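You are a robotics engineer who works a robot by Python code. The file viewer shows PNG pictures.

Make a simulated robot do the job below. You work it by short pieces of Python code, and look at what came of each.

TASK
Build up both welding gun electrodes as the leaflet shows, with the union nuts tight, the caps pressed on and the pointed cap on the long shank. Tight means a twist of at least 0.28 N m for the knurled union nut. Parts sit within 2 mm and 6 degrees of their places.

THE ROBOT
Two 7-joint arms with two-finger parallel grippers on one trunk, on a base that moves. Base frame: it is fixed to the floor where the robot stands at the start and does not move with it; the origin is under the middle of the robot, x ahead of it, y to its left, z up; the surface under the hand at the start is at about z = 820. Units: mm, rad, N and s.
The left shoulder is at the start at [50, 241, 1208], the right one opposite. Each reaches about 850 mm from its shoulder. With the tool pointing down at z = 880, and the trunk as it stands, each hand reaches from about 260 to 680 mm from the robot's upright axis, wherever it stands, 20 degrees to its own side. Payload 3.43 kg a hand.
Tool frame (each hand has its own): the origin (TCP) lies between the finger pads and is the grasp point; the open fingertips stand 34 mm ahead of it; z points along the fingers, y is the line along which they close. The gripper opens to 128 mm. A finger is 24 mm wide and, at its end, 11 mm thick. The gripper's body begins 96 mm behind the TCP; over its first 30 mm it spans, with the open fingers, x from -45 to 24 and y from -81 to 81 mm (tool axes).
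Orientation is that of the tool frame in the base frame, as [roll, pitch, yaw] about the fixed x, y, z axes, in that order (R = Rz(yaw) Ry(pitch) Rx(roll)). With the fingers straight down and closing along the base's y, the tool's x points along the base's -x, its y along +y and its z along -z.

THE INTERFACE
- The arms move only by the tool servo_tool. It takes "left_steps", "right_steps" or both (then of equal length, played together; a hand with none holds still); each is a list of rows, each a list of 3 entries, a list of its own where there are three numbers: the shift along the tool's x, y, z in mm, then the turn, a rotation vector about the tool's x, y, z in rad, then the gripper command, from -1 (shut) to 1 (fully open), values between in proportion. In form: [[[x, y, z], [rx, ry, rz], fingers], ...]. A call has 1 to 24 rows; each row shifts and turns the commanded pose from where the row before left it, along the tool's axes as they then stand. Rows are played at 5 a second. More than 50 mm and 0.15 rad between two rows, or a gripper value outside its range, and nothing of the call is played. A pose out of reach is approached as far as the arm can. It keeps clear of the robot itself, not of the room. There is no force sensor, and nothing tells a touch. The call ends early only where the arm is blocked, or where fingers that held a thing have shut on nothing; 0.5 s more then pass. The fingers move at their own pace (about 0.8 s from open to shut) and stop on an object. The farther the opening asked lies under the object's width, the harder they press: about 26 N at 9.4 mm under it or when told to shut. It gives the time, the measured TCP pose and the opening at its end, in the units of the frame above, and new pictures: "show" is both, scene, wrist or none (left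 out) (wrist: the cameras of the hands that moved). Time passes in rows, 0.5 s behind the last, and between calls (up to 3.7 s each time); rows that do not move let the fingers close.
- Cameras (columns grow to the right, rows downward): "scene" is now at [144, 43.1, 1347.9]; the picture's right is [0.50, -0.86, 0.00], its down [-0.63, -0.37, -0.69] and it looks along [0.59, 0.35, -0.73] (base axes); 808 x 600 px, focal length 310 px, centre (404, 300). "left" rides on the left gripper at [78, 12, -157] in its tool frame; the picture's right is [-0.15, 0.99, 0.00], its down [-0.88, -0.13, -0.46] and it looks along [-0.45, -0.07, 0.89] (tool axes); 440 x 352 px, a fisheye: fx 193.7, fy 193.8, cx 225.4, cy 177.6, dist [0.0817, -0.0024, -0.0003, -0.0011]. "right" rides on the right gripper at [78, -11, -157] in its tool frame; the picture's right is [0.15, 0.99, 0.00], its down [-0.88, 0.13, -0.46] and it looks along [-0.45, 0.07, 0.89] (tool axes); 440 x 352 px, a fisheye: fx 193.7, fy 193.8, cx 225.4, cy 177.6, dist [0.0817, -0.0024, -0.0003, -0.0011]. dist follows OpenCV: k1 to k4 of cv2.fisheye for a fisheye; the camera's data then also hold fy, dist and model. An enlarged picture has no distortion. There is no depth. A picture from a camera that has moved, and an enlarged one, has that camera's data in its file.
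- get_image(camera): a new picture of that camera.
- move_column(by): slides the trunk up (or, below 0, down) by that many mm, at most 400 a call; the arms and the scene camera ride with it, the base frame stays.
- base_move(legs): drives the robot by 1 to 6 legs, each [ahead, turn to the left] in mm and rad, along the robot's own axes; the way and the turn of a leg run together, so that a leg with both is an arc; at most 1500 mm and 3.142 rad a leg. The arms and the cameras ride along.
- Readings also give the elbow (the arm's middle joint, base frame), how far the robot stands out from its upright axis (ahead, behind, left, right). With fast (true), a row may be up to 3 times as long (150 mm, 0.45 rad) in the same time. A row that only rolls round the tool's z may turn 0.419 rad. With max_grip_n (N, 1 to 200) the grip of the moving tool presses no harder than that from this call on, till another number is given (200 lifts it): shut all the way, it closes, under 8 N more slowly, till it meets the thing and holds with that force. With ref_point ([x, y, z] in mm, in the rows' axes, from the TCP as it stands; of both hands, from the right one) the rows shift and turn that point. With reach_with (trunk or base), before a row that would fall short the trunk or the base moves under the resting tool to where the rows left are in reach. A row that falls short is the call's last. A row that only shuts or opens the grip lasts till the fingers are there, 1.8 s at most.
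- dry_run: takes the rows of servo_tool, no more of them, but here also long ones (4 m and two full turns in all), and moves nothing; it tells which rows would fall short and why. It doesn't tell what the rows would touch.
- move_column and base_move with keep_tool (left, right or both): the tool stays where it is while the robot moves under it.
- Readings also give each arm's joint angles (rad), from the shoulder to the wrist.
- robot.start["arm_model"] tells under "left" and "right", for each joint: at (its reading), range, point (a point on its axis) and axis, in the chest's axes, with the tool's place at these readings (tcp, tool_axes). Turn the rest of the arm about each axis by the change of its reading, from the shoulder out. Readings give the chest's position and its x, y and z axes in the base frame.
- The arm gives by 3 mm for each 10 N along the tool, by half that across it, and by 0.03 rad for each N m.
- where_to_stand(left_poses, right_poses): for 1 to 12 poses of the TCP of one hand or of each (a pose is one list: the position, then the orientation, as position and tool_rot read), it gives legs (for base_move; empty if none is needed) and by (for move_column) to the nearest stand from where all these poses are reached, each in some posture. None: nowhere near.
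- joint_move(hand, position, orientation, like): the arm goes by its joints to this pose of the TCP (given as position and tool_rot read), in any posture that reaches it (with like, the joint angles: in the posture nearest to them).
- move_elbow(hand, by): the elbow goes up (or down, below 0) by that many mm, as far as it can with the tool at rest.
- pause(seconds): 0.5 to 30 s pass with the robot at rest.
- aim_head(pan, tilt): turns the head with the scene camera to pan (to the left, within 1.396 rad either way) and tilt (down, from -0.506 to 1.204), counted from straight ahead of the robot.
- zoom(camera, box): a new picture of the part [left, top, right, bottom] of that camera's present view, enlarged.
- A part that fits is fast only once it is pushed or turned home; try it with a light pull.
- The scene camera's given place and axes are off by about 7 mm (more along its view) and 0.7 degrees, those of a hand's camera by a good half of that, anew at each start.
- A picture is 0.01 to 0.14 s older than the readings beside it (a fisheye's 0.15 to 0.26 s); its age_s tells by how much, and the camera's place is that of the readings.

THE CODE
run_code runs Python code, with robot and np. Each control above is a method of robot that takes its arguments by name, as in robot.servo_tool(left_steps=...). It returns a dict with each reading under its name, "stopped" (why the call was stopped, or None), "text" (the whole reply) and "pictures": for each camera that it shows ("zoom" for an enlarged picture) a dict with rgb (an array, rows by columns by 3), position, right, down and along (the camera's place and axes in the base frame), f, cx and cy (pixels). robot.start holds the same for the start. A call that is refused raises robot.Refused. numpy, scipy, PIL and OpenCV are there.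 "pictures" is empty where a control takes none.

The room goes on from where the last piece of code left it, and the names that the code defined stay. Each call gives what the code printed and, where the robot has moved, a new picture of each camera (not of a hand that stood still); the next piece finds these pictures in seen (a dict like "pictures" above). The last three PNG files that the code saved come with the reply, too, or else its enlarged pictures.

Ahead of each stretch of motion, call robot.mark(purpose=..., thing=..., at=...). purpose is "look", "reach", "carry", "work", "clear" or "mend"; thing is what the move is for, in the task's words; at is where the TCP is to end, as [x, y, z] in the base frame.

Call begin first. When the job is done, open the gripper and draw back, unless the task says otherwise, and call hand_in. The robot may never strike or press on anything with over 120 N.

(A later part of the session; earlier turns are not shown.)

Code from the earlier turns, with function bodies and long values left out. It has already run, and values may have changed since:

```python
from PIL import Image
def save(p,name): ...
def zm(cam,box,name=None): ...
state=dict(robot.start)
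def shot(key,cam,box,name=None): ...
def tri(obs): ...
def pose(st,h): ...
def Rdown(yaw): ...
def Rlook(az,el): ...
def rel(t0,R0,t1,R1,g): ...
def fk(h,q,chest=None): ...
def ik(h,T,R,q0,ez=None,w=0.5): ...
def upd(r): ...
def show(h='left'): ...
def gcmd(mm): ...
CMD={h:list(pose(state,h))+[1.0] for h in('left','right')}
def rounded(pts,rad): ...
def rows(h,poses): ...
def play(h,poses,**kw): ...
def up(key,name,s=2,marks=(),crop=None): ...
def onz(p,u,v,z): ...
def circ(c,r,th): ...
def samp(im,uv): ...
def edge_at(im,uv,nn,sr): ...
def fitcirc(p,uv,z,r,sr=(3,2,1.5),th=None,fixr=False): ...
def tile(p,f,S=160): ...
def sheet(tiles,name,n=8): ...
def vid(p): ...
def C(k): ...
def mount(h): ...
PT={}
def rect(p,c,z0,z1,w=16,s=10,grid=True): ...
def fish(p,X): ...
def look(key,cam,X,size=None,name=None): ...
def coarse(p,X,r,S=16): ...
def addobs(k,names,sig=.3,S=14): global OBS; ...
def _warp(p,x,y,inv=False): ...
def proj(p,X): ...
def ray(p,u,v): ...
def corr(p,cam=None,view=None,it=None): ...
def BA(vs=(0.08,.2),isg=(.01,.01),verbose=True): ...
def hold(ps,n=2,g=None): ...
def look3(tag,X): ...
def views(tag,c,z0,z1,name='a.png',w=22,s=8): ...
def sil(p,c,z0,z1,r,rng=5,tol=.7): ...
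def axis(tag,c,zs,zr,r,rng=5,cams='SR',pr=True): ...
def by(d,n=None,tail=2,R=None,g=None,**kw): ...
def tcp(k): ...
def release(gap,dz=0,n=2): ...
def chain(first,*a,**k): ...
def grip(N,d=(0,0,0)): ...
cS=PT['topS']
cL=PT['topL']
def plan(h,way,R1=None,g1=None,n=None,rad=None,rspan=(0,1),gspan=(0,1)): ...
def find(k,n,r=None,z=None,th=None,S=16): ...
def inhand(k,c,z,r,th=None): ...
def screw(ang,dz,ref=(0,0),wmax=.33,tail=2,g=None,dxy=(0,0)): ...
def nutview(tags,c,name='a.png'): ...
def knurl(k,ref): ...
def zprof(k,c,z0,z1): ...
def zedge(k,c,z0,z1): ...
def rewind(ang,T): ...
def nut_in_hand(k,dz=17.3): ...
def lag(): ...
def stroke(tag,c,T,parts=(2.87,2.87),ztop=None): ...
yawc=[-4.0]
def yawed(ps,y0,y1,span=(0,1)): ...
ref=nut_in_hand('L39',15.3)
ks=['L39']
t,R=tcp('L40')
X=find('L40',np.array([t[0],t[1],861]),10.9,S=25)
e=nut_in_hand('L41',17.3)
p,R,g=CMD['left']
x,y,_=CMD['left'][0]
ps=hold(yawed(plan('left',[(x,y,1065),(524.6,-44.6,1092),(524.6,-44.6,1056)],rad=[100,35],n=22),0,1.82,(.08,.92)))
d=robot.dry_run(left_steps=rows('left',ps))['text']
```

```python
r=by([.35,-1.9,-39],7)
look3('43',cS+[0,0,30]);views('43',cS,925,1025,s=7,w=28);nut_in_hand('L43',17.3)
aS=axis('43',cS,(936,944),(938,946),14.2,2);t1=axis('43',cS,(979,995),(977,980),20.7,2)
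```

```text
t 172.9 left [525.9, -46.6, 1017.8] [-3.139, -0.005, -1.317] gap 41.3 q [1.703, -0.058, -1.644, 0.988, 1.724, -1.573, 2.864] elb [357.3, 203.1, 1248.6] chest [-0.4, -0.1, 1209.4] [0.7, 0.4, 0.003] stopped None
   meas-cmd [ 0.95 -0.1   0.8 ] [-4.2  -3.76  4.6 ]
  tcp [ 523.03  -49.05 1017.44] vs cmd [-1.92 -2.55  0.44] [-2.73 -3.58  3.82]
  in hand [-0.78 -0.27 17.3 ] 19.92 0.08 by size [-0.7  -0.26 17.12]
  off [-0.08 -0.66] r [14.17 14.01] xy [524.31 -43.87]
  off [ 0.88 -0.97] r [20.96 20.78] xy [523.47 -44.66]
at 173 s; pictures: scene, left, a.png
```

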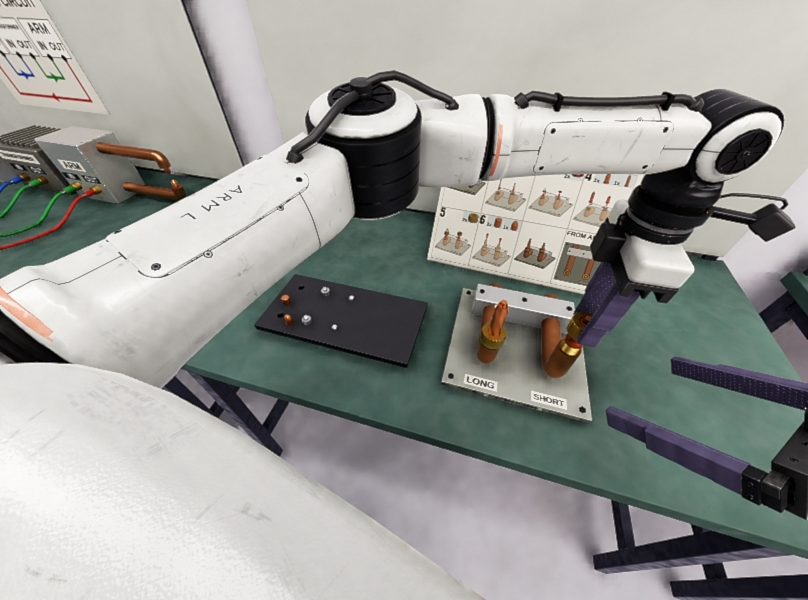

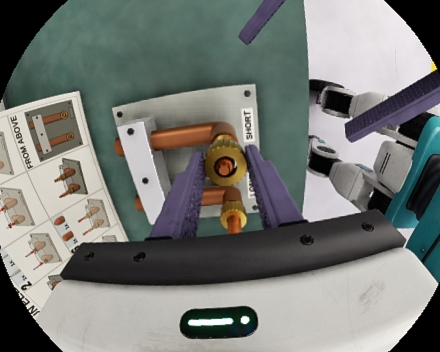

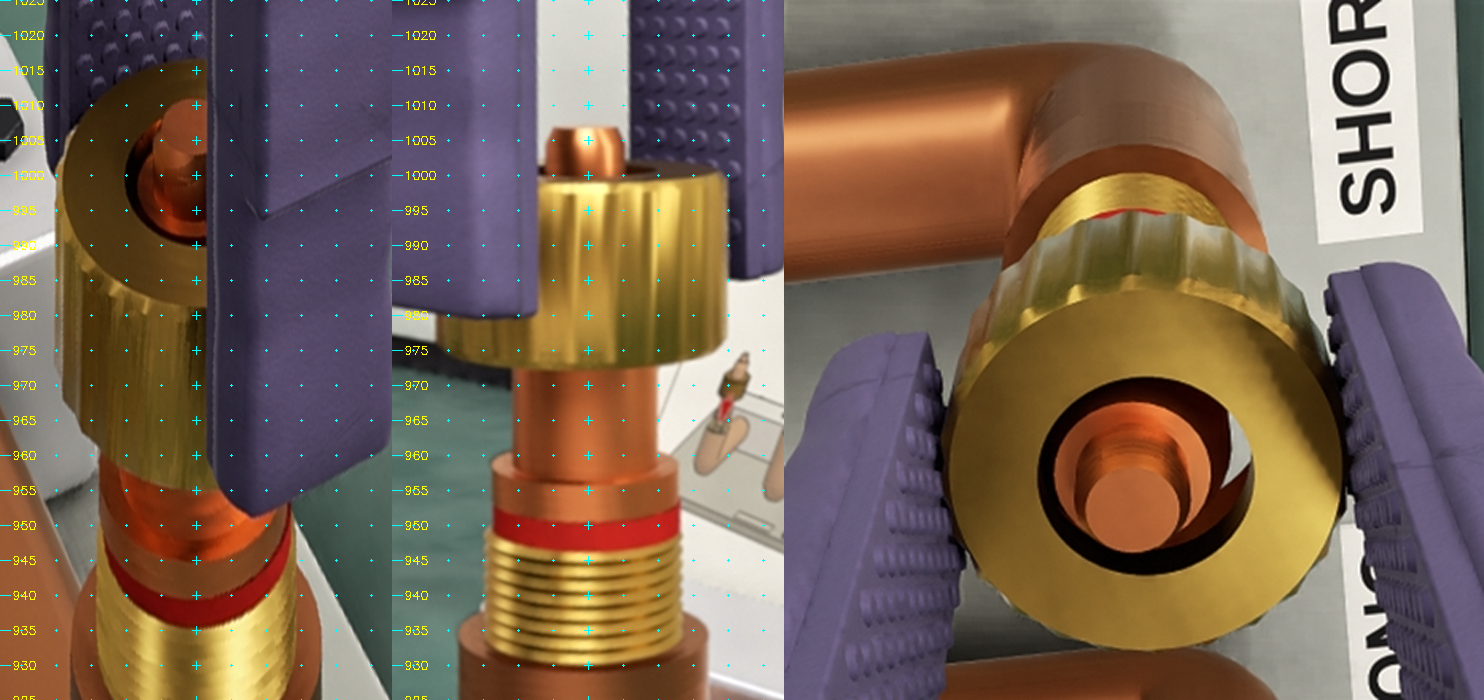

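```python
p=CMD['left'][0]
r=play('left',hold(plan('left',[p+[.85,.7,-7],p+[.85,.7,-30.5]],n=8,rad=[3])))
look3('44',cS+[0,0,30]);views('44',cS,920,1020,s=7,w=28);ref=nut_in_hand('L44',17.3)
print(zedge('R44',cS,962,972),zedge('R44',cS,1003,1010),zedge('R43',cS,995,1000),zedge('R43',cS,1003,1010))
print(sil(C('R44'),cS,947,950,20.7,2),sil(C('R44'),cS,936,941,14.2,2))
```

```text
t 175.0 left [525.5, -45.0, 990.0] [-3.139, -0.003, -1.317] gap 41.3 q [1.677, -0.059, -1.695, 0.991, 1.73, -1.518, 2.862] elb [358.3, 201.9, 1236.6] chest [-0.8, -0.7, 1207.4] [0.7, 0.4, 0.003] stopped None
   meas-cmd [-0.3  0.8  3.5] [-2.26 -3.26  4.6 ]
  tcp [525.34 -49.53 990.28] vs cmd [-0.46 -3.73  3.78] [-2.55 -2.73  4.42]
  in hand [-0.74 -0.29 17.3 ] 19.89 0.08 by size [-0.77 -0.3  17.37]
968.583800764159 1006.5169182452382 998.8457639678296 1006.726663669745
(np.float64(-0.6737917693500695), np.float64(20.594158260310998), array([ 0.86, -0.52])) (np.float64(-0.44880491249598276), np.float64(13.950597643164883), array([ 0.86, -0.52]))
at 175 s; pictures: scene, left, a.png
```

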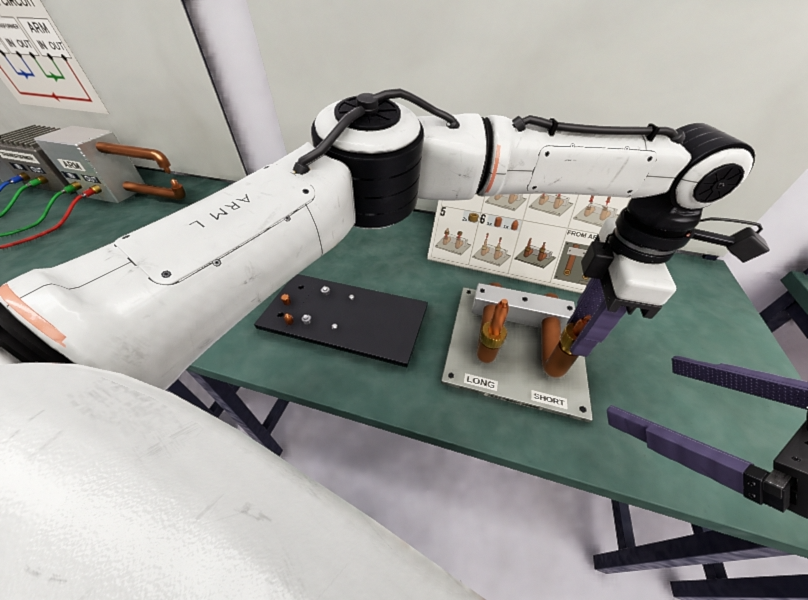

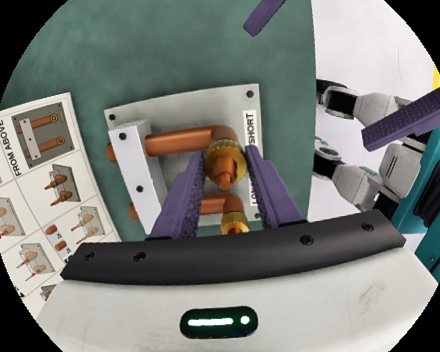

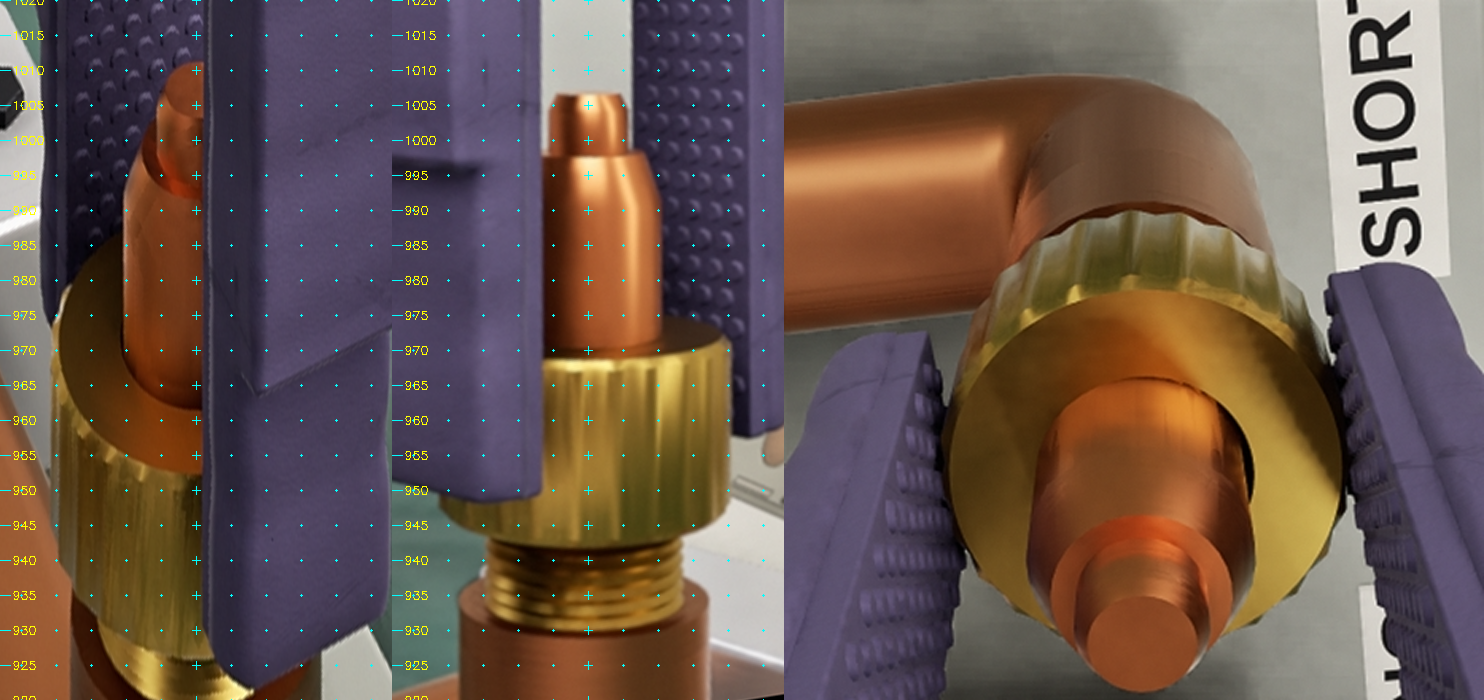

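```python
robot.mark(purpose="work",thing="second union nut",at=[525.5,-45.1,979])
r=screw(-5.74,-.4,(ref[0],0),wmax=.32,tail=0);yawc[0]-=5.74
shot('L45','left',[188,118,261,191]);look('R45','right',cS+[0,0,25]);nut_in_hand('L45',17.3);nutview(['44','45'],cS)
Image.fromarray(np.vstack([knurl(q,ref) for q in('L44','L45')])).save('b.png');print(CMD['left'][0],CMD['left'][0]+CMD['left'][1]@[ref[0],0,0])
```

```text
t 179.2 left [527.1, -44.9, 988.5] [-3.139, 0.0, -0.78] gap 41.3 q [1.611, -0.058, -1.573, 0.984, 1.606, -1.59, -2.88] elb [358.2, 202.7, 1216.7] chest [-1.5, -0.8, 1206.1] [0.7, 0.4, 0.003] stopped None
   meas-cmd [0.96 0.7  2.4 ] [ 1.84 -1.82 -1.59]
  tcp [526.76 -49.83 988.4 ] vs cmd [ 0.62 -4.23  2.3 ] [ 1.2  -1.3  -2.04]
  in hand [-0.76 -0.27 17.3 ] 19.92 0.06 by size [-0.67 -0.26 17.11]
[526.14 -45.6  986.1 ] [525.62 -45.08 986.1 ]
at 179 s; pictures: scene, left, a.png, b.png
```

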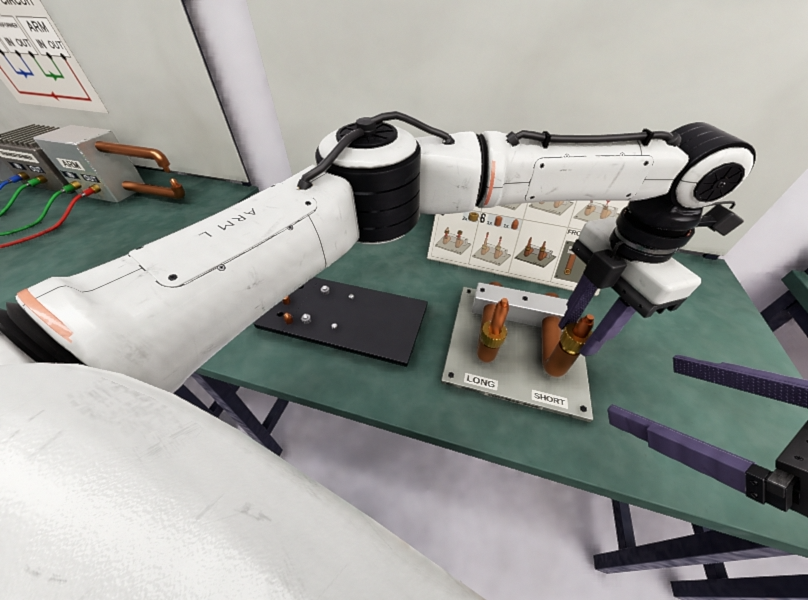

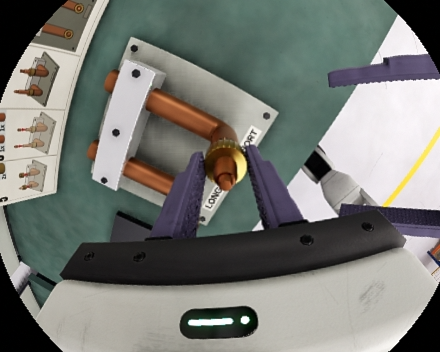

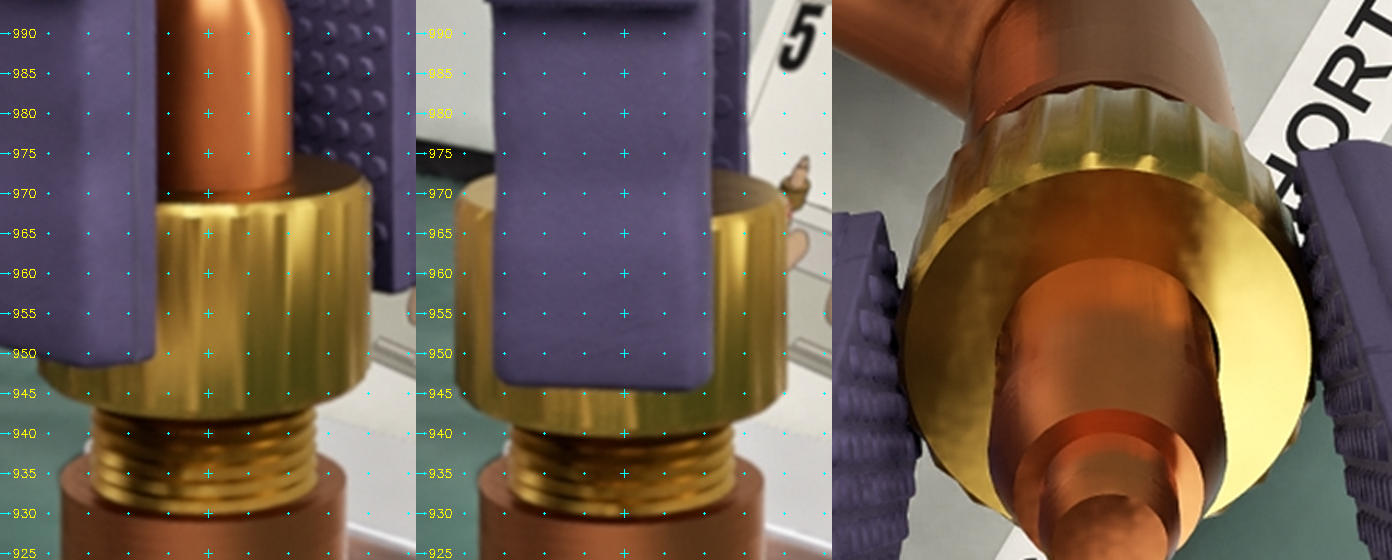

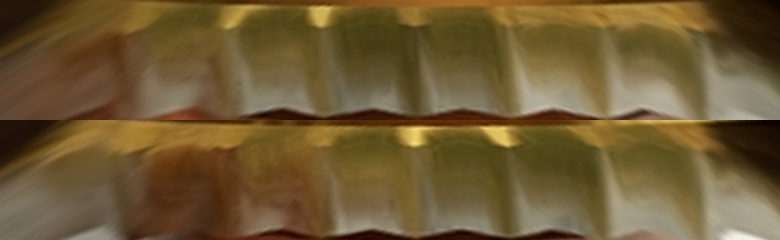

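```python
Yst=1.82
stroke('46',cS,(525.6,-45.1,985),parts=(5.74,))
if lag()<12 and not state['stopped']:
    c0=CMD['left'][0]
    stroke('47',cS,(525.6,-45.0,983.2),parts=(5.74,))
```

```text
t 183.5 left [526.8, -44.9, 985.8] [-3.139, 0.0, -1.315] gap 54.2 q [1.653, -0.059, -1.67, 0.988, 1.695, -1.529, 2.866] elb [357.6, 203.4, 1234.7] chest [-0.9, 1.0, 1209.7] [0.7, 0.4, 0.003] stopped None
   meas-cmd [1.2 0.2 0.8] [ 0.65 -2.51  6.59]
  tcp [526.41 -48.84 987.07] vs cmd [ 0.81 -3.74  2.07] [ 2.59 -1.94  5.87]
  in hand [-0.89  0.49 15.7 ] 19.98 0.07 by size [-0.61  0.52 15.08]
t 184.5 left [526.7, -43.7, 986.2] [-3.139, 0.0, -1.317] gap 41.5 q [1.653, -0.056, -1.669, 0.991, 1.695, -1.529, 2.866] elb [357.0, 206.1, 1232.8] chest [-1.2, 0.9, 1209.7] [0.7, 0.4, 0.003] stopped None
   meas-cmd [1.88 0.7  1.2 ] [ 0.65 -2.51  4.59]
  tcp [525.38 -48.62 985.83] vs cmd [ 0.57 -4.21  0.83] [-0.6  -0.15  3.91]
  in hand [-0.26 -0.29 15.7 ] 19.95 0.09 by size [-0.09 -0.27 15.32]
t 188.8 left [525.6, -45.1, 984.7] [3.141, -0.001, -0.779] gap 41.5 q [1.597, -0.051, -1.567, 0.998, 1.59, -1.585, -2.875] elb [361.7, 205.4, 1213.6] chest [1.0, -0.2, 1208.2] [0.7, 0.4, 0.003] stopped None
   meas-cmd [ 0.66 -0.77  1.53] [-1.12 -0.3  -0.59]
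lag -0.5929498498533197
  tcp [527.07 -48.58 984.24] vs cmd [ 2.13 -4.25  1.07] [-0.85 -4.07 -1.58]
  in hand [-0.28 -0.3  15.7 ] 19.96 0.06 by size [-0.06 -0.27 15.2 ]
R46 966.9266734243703 929.1420348438241
R46_0 967.4852960021162 929.0253075884405
t 192.9 left [527.6, -44.3, 985.1] [3.14, 0.001, -1.315] gap 54.0 q [1.648, -0.063, -1.67, 0.977, 1.695, -1.531, 2.861] elb [357.9, 201.3, 1230.4] chest [0.0, -0.4, 1208.8] [0.7, 0.4, 0.003] stopped None
   meas-cmd [2.  0.7 1.9] [0.57 1.79 6.59]
  tcp [527.12 -48.39 983.91] vs cmd [ 1.52 -3.39  0.71] [1.1  3.07 7.21]
  in hand [-1.02  0.81 15.7 ] 19.99 0.08 by size [-0.69  0.84 14.98]
t 194.6 left [525.5, -44.2, 984.1] [3.138, 0.002, -1.316] gap 41.0 q [1.648, -0.056, -1.669, 0.988, 1.695, -1.531, 2.864] elb [356.6, 203.1, 1229.8] chest [0.2, -0.4, 1208.7] [0.7, 0.4, 0.003] stopped None
   meas-cmd [0.95 0.06 0.9 ] [1.04 3.98 5.6 ]
  tcp [524.24 -48.17 983.73] vs cmd [-0.3  -3.9   0.53] [-0.11  4.76  6.02]
  in hand [ 0.09 -0.29 15.7 ] 20.0 0.06 by size [ 0.44 -0.25 14.91]
t 198.8 left [525.3, -43.5, 980.7] [-3.141, -0.001, -0.777] gap 41.0 q [1.593, -0.047, -1.573, 1.002, 1.59, -1.578, -2.868] elb [360.0, 209.3, 1213.6] chest [0.2, -0.4, 1208.3] [0.7, 0.4, 0.003] stopped None
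   meas-cmd [ 0.8   0.79 -0.67] [-0.28 -1.13  1.41]
lag 1.4076425785300317
  tcp [525.87 -48.43 981.21] vs cmd [ 1.37 -4.14 -0.16] [-2.99 -2.21  5.1 ]
  in hand [ 0.13 -0.31 15.7 ] 20.02 0.07 by size [ 0.56 -0.26 14.72]
R47 965.0356582279114 929.200579262066
R47_0 965.0146699763527 929.0427131242162
at 199 s; pictures: scene, left, a.png, b.png
```

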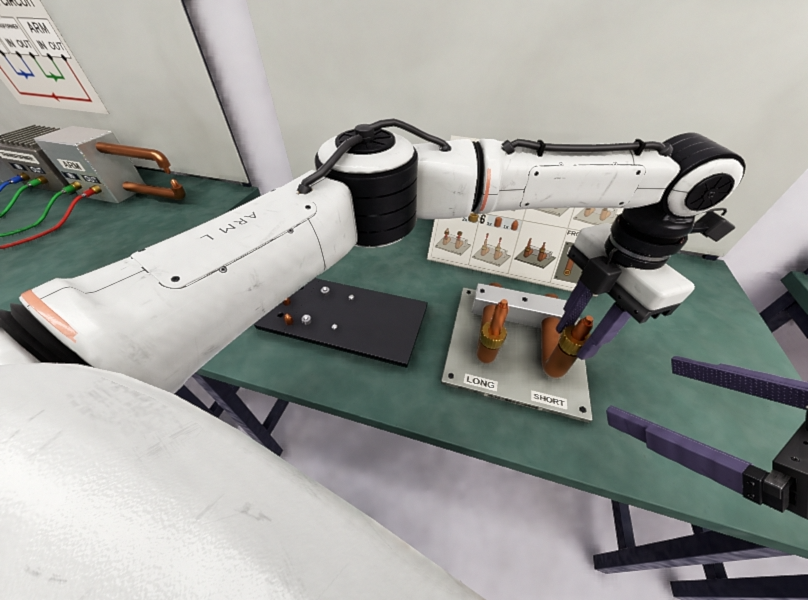

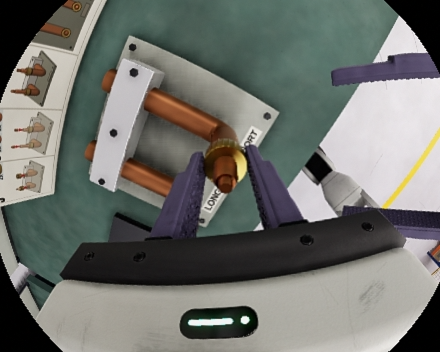

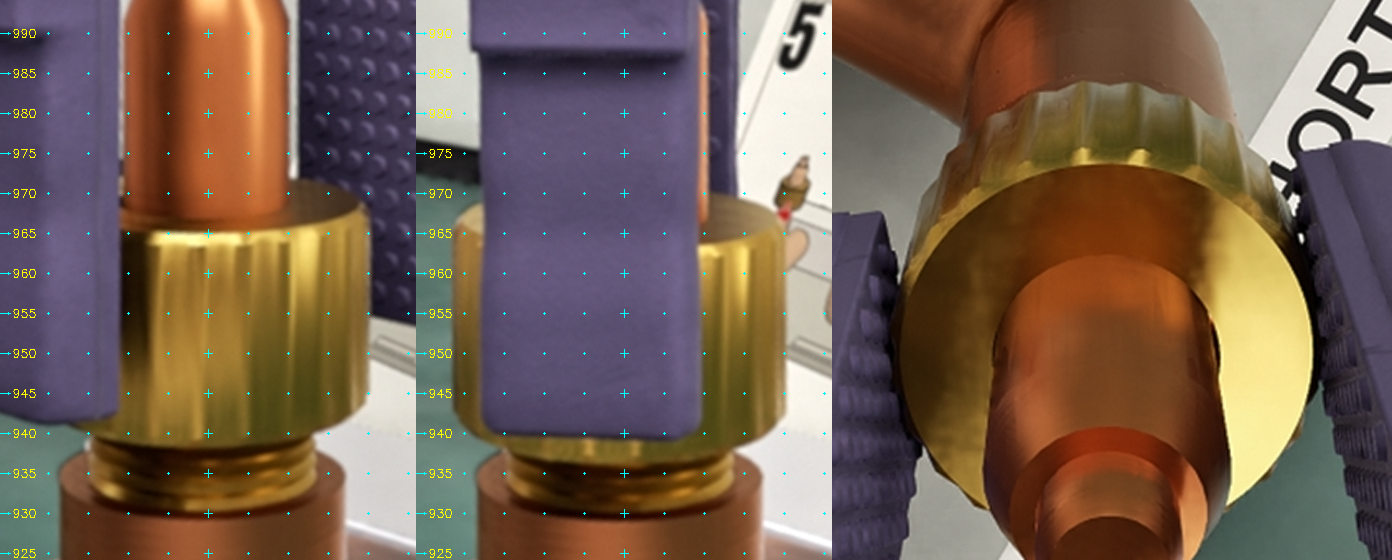

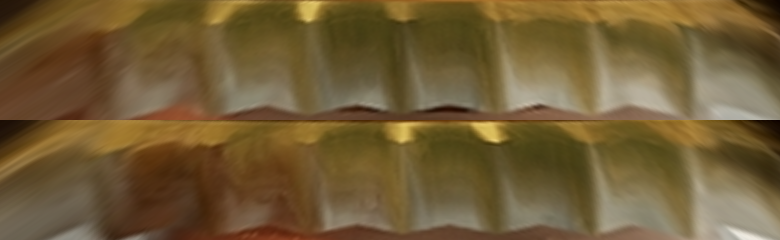

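```python
Yst=yawc[0]+5.594
stroke('48',cS,(524.7,-44.3,981.6),parts=(5.594,))
g4=state['left_finger_gap']
if lag()<12 and not state['stopped']:
    Yst=yawc[0]+3.665
    stroke('49',cS,(524.7,-44.3,979.8),parts=(2.2,.15,.12,.1))
```

```text
t 203.6 left [525.5, -43.0, 981.1] [-3.14, 0.001, -1.465] gap 54.3 q [1.646, -0.051, -1.676, 1.0, 1.691, -1.52, 2.719] elb [358.4, 207.2, 1230.1] chest [0.1, 0.0, 1210.1] [0.7, 0.4, 0.003] stopped None
   meas-cmd [ 0.8  1.3 -0.5] [ 1.16 -1.48  2.59]
  tcp [524.54 -46.44 983.01] vs cmd [-0.16 -2.14  1.41] [-0.92 -0.79  2.01]
  in hand [ 1.23  0.03 15.7 ] 19.83 0.08 by size [ 0.98  0.   16.26]
t 204.8 left [526.0, -44.7, 982.5] [-3.138, 0.001, -1.465] gap 39.9 q [1.646, -0.054, -1.676, 0.998, 1.689, -1.52, 2.721] elb [358.4, 207.2, 1230.1] chest [0.1, 0.0, 1210.1] [0.7, 0.4, 0.003] stopped None
   meas-cmd [1.43 0.44 0.9 ] [ 1.37 -3.47  2.59]
  tcp [523.98 -48.76 982.23] vs cmd [-0.59 -3.62  0.63] [ 0.27 -3.56  3.19]
  in hand [-0.26 -0.32 15.7 ] 19.96 0.07 by size [-0.05 -0.29 15.24]
t 209.0 left [527.1, -45.2, 981.4] [-3.141, 0.0, -0.777] gap 39.9 q [1.602, -0.052, -1.595, 0.995, 1.607, -1.566, -2.873] elb [358.4, 207.5, 1218.7] chest [0.0, -0.1, 1207.4] [0.7, 0.4, 0.003] stopped None
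   meas-cmd [ 2.37 -0.14  1.58] [ 0.42 -0.42  1.41]
lag 1.4073463690140635
  tcp [527.26 -49.58 980.45] vs cmd [ 2.53 -4.52  0.63] [-0.01 -3.21  1.24]
  in hand [-0.28 -0.3  15.7 ] 19.97 0.06 by size [-0.02 -0.27 15.12]
R48 963.0097501301834 929.1284225781872
R48_0 964.2095868759507 929.7852651334844
t 212.2 left [527.2, -44.3, 981.2] [3.142, 0.003, 2.893] gap 54.1 q [1.621, -0.049, -1.632, 1.0, 1.646, -1.543, 0.799] elb [357.1, 205.7, 1219.6] chest [0.2, -0.3, 1208.7] [0.7, 0.4, 0.003] stopped None
   meas-cmd [2.5 0.  1.4] [-1.14 -2.8   6.41]
  tcp [525.76 -43.38 981.95] vs cmd [1.06 0.92 2.15] [-1.   -0.41  6.11]
  in hand [ 1.01 -0.79 15.7 ] 19.93 0.04 by size [ 1.14 -0.78 15.41]
t 213.4 left [525.3, -43.9, 981.4] [3.139, 0.002, 2.889] gap 40.4 q [1.62, -0.049, -1.63, 1.004, 1.644, -1.545, 0.798] elb [357.1, 205.7, 1219.6] chest [0.3, -0.3, 1208.6] [0.7, 0.4, 0.003] stopped None
   meas-cmd [1.34 0.66 1.6 ] [ 2.01 -2.59  2.41]
  tcp [525.96 -43.   981.06] vs cmd [2.   1.56 1.26] [ 2.4  -1.85  5.32]
  in hand [ 0.17 -0.27 15.7 ] 19.94 0.04 by size [ 0.31 -0.26 15.39]
t 215.4 left [526.5, -43.7, 980.3] [3.14, 0.001, 0.69] gap 40.4 q [1.604, -0.049, -1.606, 0.998, 1.62, -1.559, -1.407] elb [359.0, 207.0, 1220.0] chest [0.6, -0.2, 1208.7] [0.7, 0.4, 0.003] stopped None
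   meas-cmd [2.84 0.93 1.2 ] [-1.87 -0.24  3.41]
lag 3.4081417328154826
  tcp [528.59 -46.42 980.42] vs cmd [ 4.93 -1.79  1.32] [-1.51 -0.52  2.41]
  in hand [ 0.18 -0.28 15.7 ] 19.95 0.05 by size [ 0.36 -0.25 15.29]
t 216.1 left [526.5, -43.8, 980.3] [3.139, -0.002, 0.542] gap 40.4 q [1.6, -0.049, -1.597, 1.0, 1.609, -1.562, -1.552] elb [359.3, 205.7, 1218.3] chest [0.5, -0.2, 1208.7] [0.7, 0.4, 0.003] stopped None
   meas-cmd [2.85 0.81 1.25] [-1.2  -3.05  5.4 ]
lag 5.404748925218337
  tcp [528.4  -46.93 980.68] vs cmd [ 4.75 -2.33  1.63] [ 0.23 -2.73  5.04]
  in hand [ 0.17 -0.28 15.7 ] 19.95 0.05 by size [ 0.36 -0.25 15.28]
t 216.7 left [526.4, -43.9, 980.3] [-3.141, -0.005, 0.432] gap 40.4 q [1.599, -0.047, -1.593, 1.007, 1.602, -1.564, -1.655] elb [359.7, 204.6, 1216.8] chest [0.7, 0.6, 1210.1] [0.7, 0.4, 0.003] stopped None
   meas-cmd [2.76 0.69 1.29] [ 2.6  -4.31 15.41]
lag 15.408795494304727
  tcp [527.75 -48.35 979.61] vs cmd [ 4.11 -3.76  0.6 ] [ 1.65 -4.6  17.26]
  in hand [ 0.2  -0.27 15.7 ] 19.95 0.04 by size [ 0.38 -0.25 15.28]
R49 961.2684662234556 929.2279693617987
R49_0 960.5003443923424 929.2061027517225
R49_1 960.2849271313709 929.0698311561972
R49_2 960.0928079975803 928.8748400875992
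at 217 s; pictures: scene, left, a.png, b.png
```

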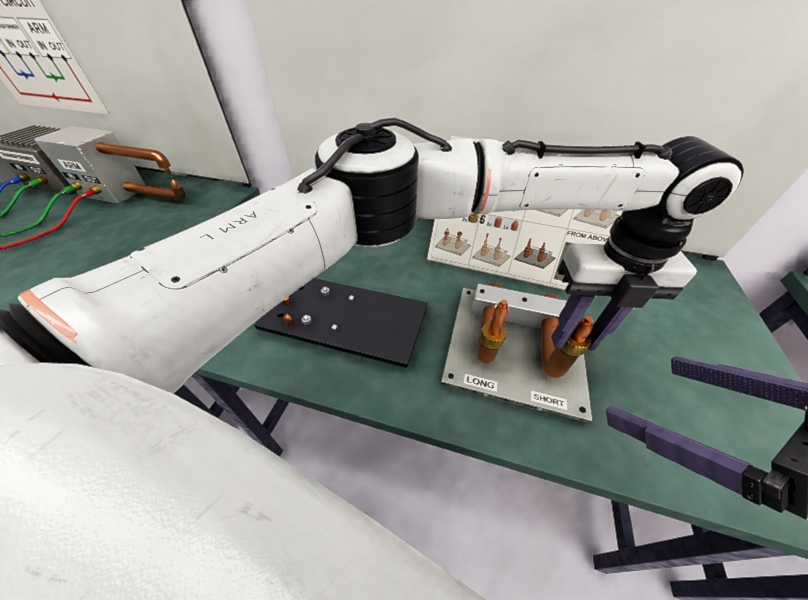

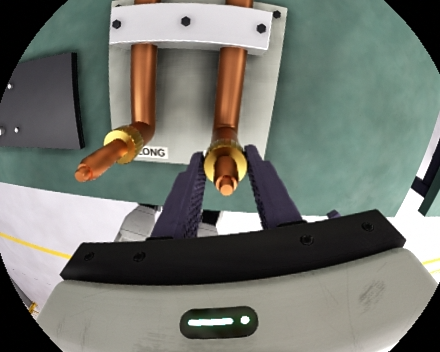

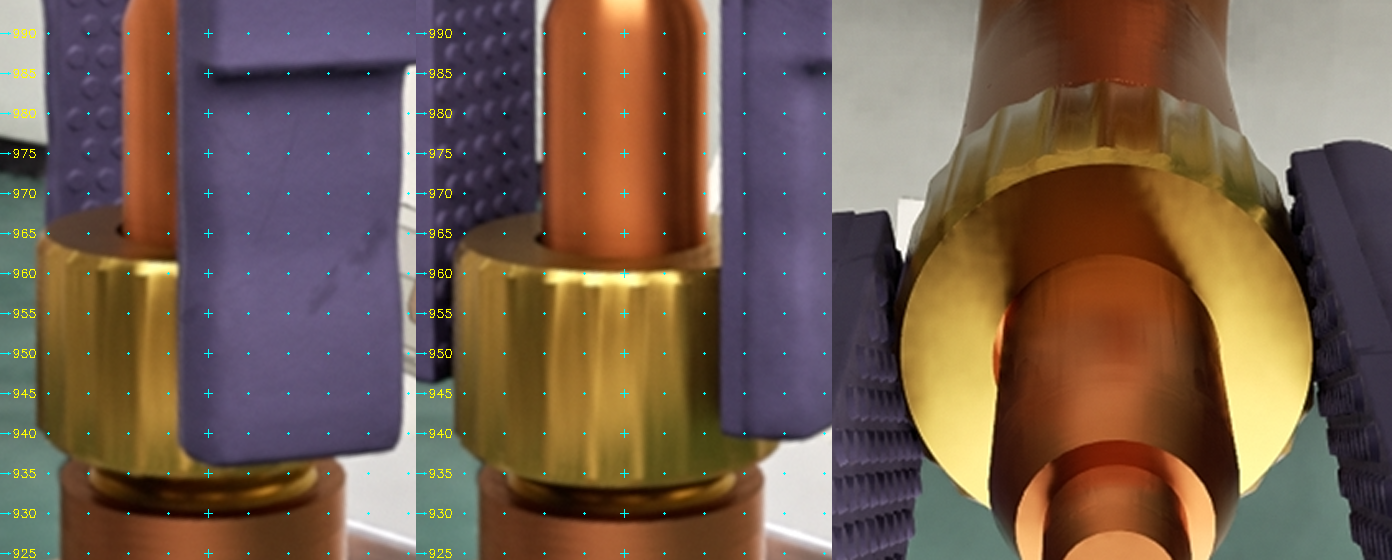

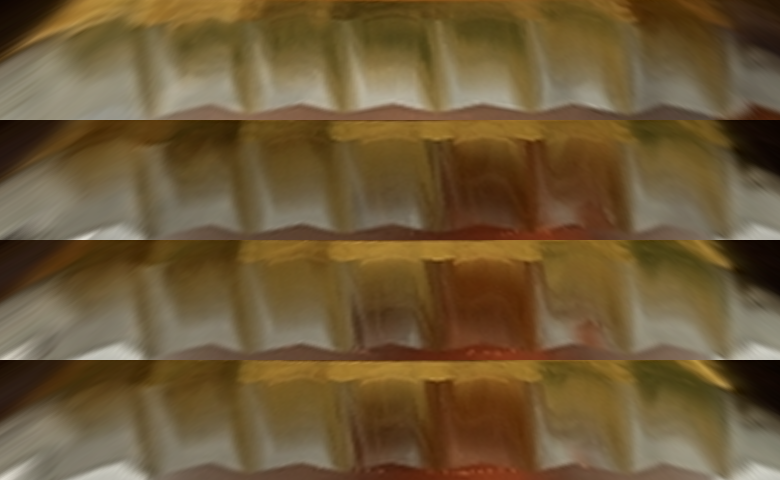

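```python
r=screw(-.11,0,wmax=.06,tail=0);yawc[0]-=.11
shot('L50','left',[188,118,261,191]);print('lag',lag());nut_in_hand('L50',15.5)
Image.fromarray(np.vstack([knurl(q,(.2,-.27)) for q in('L49_2','L50')])).save('b.png');print(yawc)
ims=[rect(C('S0_a'),PT[n],825,870,w=14,s=14)[0] for n in('capP','capF')]+[rect(C('L3_a'),PT[n],825,870,w=14,s=14)[0] for n in()]
look('L50c','left',PT['capP'],40);look('R50c','right',PT['capP'],30)
Image.fromarray(np.hstack(ims+[rect(C('R50c'),PT['capP'],825,870,w=14,s=14)[0],rect(C('R40'),cL,970,1015,w=14,s=14)[0]])).save('a.png')
```

```text
t 217.6 left [526.3, -43.9, 980.2] [3.14, -0.004, 0.336] gap 40.0 q [1.595, -0.045, -1.588, 1.007, 1.597, -1.566, -1.752] elb [361.0, 208.4, 1215.0] chest [0.6, 0.7, 1210.1] [0.7, 0.4, 0.003] stopped None
   meas-cmd [2.66 0.69 1.19] [-0.25 -4.3  29.4 ]
lag 29.404115675853163
  tcp [529.15 -47.83 980.08] vs cmd [ 5.51 -3.24  1.07] [ 0.05 -5.45 29.51]
  in hand [ 0.39 -0.29 15.5 ] 19.92 0.06 by size [ 0.48 -0.28 15.31]
[-2.835]
at 218 s; pictures: scene, left, b.png, a.png
```

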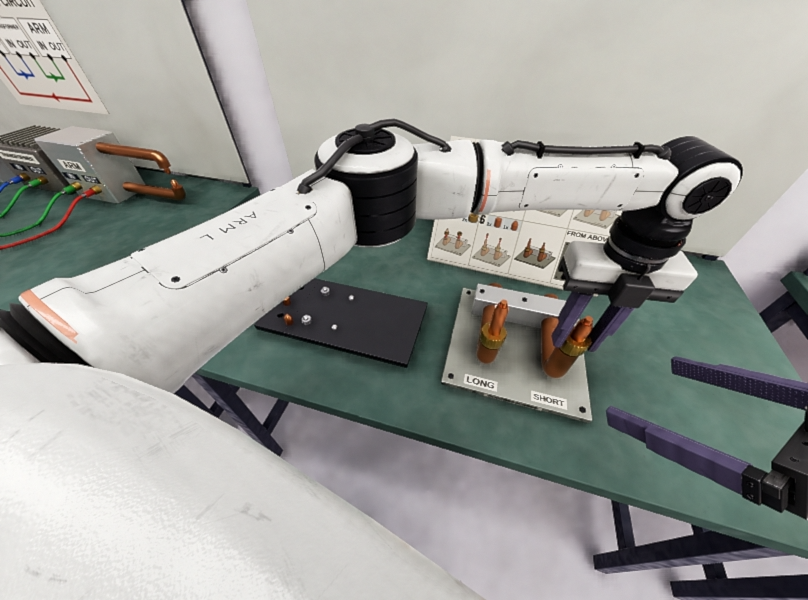

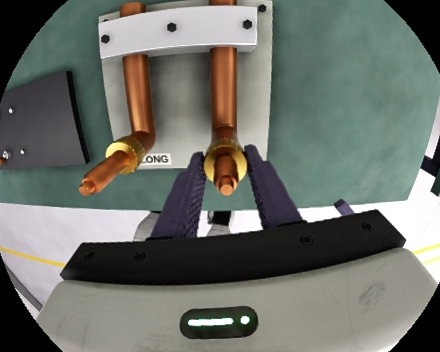

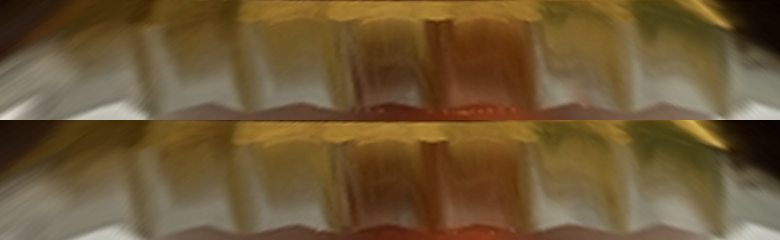

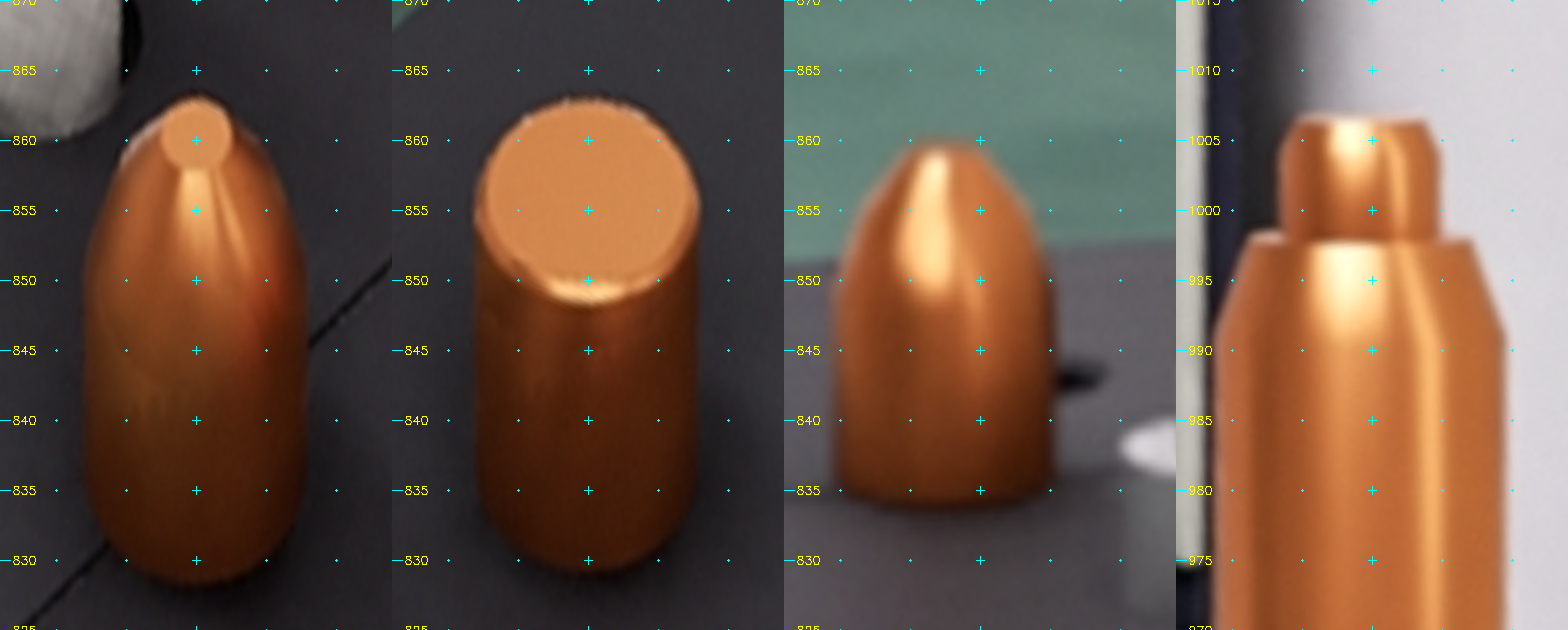

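```python
robot.mark(purpose="clear",thing="second union nut",at=[524,-44.5,979])
p,R,g=CMD['left'];r=play('left',[(p,R,gcmd(56))])
robot.mark(purpose="reach",thing="pointed cap",at=[388,467,873])
x,y,_=CMD['left'][0]
ps=hold(yawed(plan('left',[(x,y,1105),(388,467,985),(388,467,906)],g1=gcmd(30),rad=[42,50],n=22,gspan=(.3,.8)),yawc[0],-.5,(.05,.95)))
print(max(np.linalg.norm(q[1]) for q in rows('left',ps)),max(np.linalg.norm(q[0]) for q in rows('left',ps)))
if max(np.linalg.norm(q[1]) for q in rows('left',ps))>.149:
    ps=hold(yawed(plan('left',[(x,y,1105),(388,467,985),(388,467,906)],g1=gcmd(30),rad=[42,50],n=22,gspan=(.3,.8)),yawc[0],-.5,(.01,.99)))
r=play('left',ps);yawc[0]=-.5
shot('L51','left',[188,112,261,185]);t,R=tcp('L51');X=find('L51',np.array([t[0],t[1],860.3]),2.55,S=25);print(R.T@(X-t),X-t)
look('S51','scene',cS+[0,0,25]);look('R51','right',cS+[0,0,25]);views('51',cS,920,1020,s=7,w=26)
```

```text
t 218.4 left [525.1, -43.6, 979.3] [3.139, -0.004, 0.31] gap 56.1 q [1.593, -0.044, -1.587, 1.012, 1.597, -1.566, -1.775] elb [356.2, 207.0, 1215.1] chest [0.3, 0.8, 1210.0] [0.6, 0.4, 0.003] stopped None
   meas-cmd [1.46 0.99 0.29] [-1.26 -4.6   3.4 ]
0.15150745554988762 41.416423816608905
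t 223.3 left [388.5, 467.7, 905.9] [3.141, -0.002, 2.643] gap 30.3 q [1.461, 1.457, -1.66, 1.791, 1.517, -1.379, -0.159] elb [103.5, 548.9, 1200.4] chest [-0.3, -0.3, 1208.3] [0.7, 0.4, 0.003] stopped None
   meas-cmd [ 0.5  0.7 -0.1] [1.48 1.47 1.41]
  tcp [389.46 468.28 906.65] vs cmd [1.46 1.28 0.65] [-1.38  0.09  2.43]
   [389.46 468.28 860.3 ] [389.   468.29 860.3 ] 2.52 0.03
[ 0.43 -0.15 46.35] [ -0.46   0.01 -46.35]
at 223 s; pictures: scene, left, a.png
```

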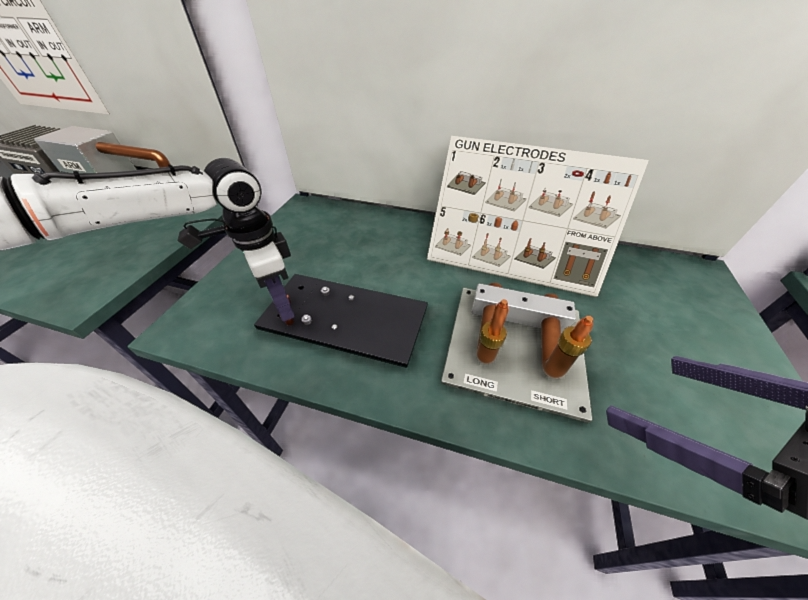

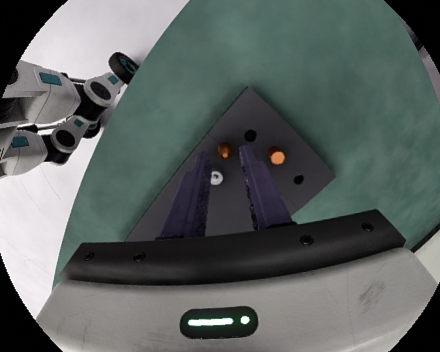

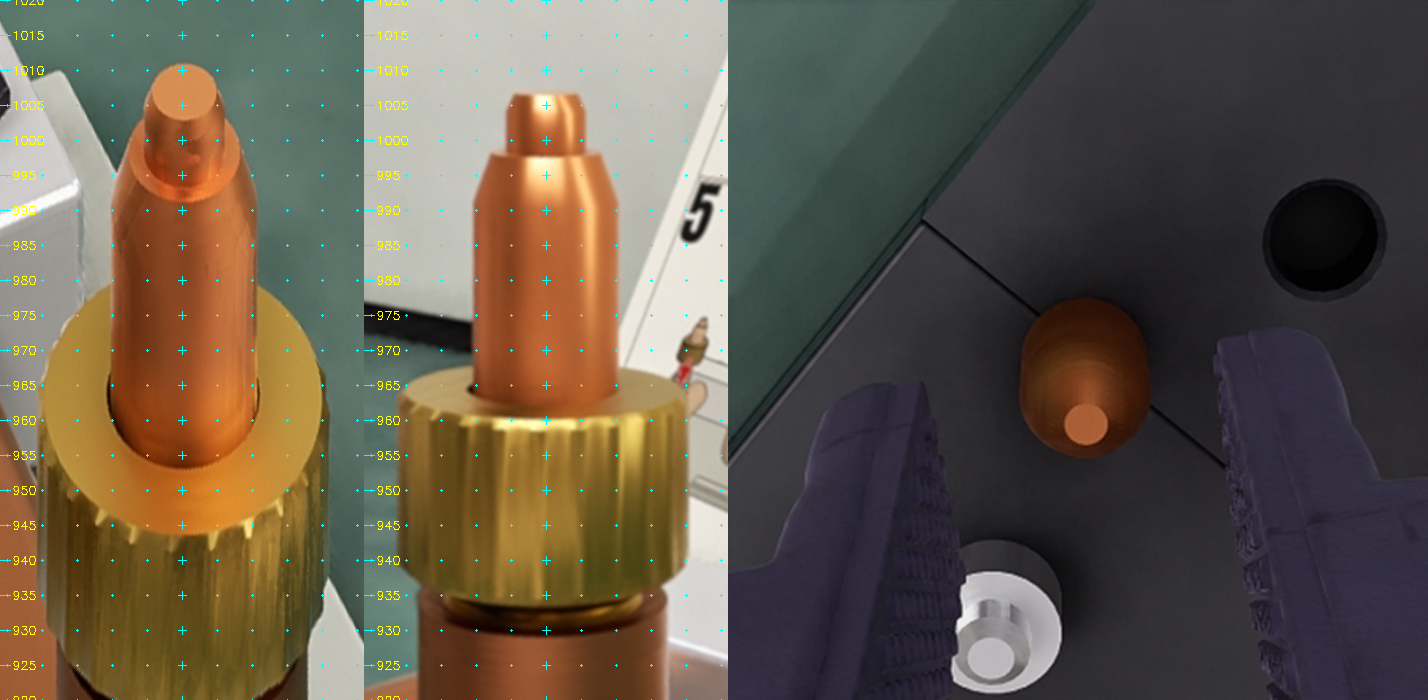

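```python
r=by([-.1,.2,-33.3],5,tail=1,g=gcmd(25))
shot('L52','left',[188,118,261,191]);t,R=tcp('L52');X=find('L52',np.array([t[0],t[1],860.3]),2.55,S=20);e=R.T@(X-t);print(e);assert np.linalg.norm(e[:2])<2
p,R,g=CMD['left'];r=play('left',[(p,R,-1)])
assert 13<state['left_finger_gap']<18
robot.mark(purpose="carry",thing="pointed cap",at=[497.3,72.6,1035])
x,y,_=CMD['left'][0]
r=play('left',hold(yawed(plan('left',[(x,y,1030),(497.3,72.6,1085),(497.3,72.6,1051)],rad=[100,33],n=19),-.5,.08,(.15,.85))));yawc[0]=.08
def capview(tag,c):
    X=np.r_[c[:2],1010];look('S'+tag,'scene',X,70);look('R'+tag,'right',X,60);shot('L'+tag,'left',[198,134,252,188]);views(tag,c,980,1046,s=11,w=17)
capview('53',cL);t,R=tcp('L53')
axis('53',cL,(975,988),(962,972),10.4,2);axis('53',cL,(975,988),(999.5,1003.5),5.7,2);axis('53',cL,(1016,1022),(1015,1017),8,2)
```

```text
t 225.0 left [387.0, 466.5, 872.8] [-3.14, -0.002, 2.643] gap 24.1 q [1.393, 1.433, -1.691, 1.763, 1.491, -1.286, -0.155] elb [113.5, 541.8, 1192.8] chest [-0.3, -0.3, 1208.3] [0.7, 0.4, 0.003] stopped None
   meas-cmd [-0.9 -0.7  0.1] [-0.44  2.52  1.41]
  tcp [388.76 467.86 872.68] vs cmd [ 0.86  0.66 -0.02] [-1.99  1.74  1.82]
   [388.76 467.86 860.3 ] [388.84 468.59 860.3 ] 2.52 0.03
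[ 0.27  0.71 12.38]
t 225.6 left [386.9, 466.6, 872.8] [-3.14, -0.002, 2.643] gap 14.9 q [1.393, 1.433, -1.691, 1.763, 1.491, -1.286, -0.155] elb [113.5, 541.8, 1192.8] chest [-0.3, -0.3, 1208.3] [0.7, 0.4, 0.003] stopped None
   meas-cmd [-1.  -0.6  0.1] [-0.44  2.52  1.41]
t 229.9 left [498.1, 73.6, 1050.6] [-3.138, 0.0, -3.063] gap 14.9 q [1.758, 0.351, -1.587, 1.436, 1.74, -1.639, 1.168] elb [342.7, 329.5, 1263.4] chest [0.9, -1.2, 1206.5] [0.7, 0.4, 0.003] stopped None
   meas-cmd [ 0.8  1.  -0.4] [-3.58 -0.28 -1.41]
  tcp [ 499.06   72.51 1051.08] vs cmd [ 1.76 -0.09  0.08] [-2.14  0.39 -1.35]
  off [-0.22 -1.  ] r [10.45 10.44] xy [496.76  72.96]
  off [ 0.1  -1.02] r [6.06 5.79] xy [496.62  72.63]
  off [1.28 0.32] r [8.19 8.02] xy [497.65  71.52]
at 230 s; pictures: scene, left, a.png
```

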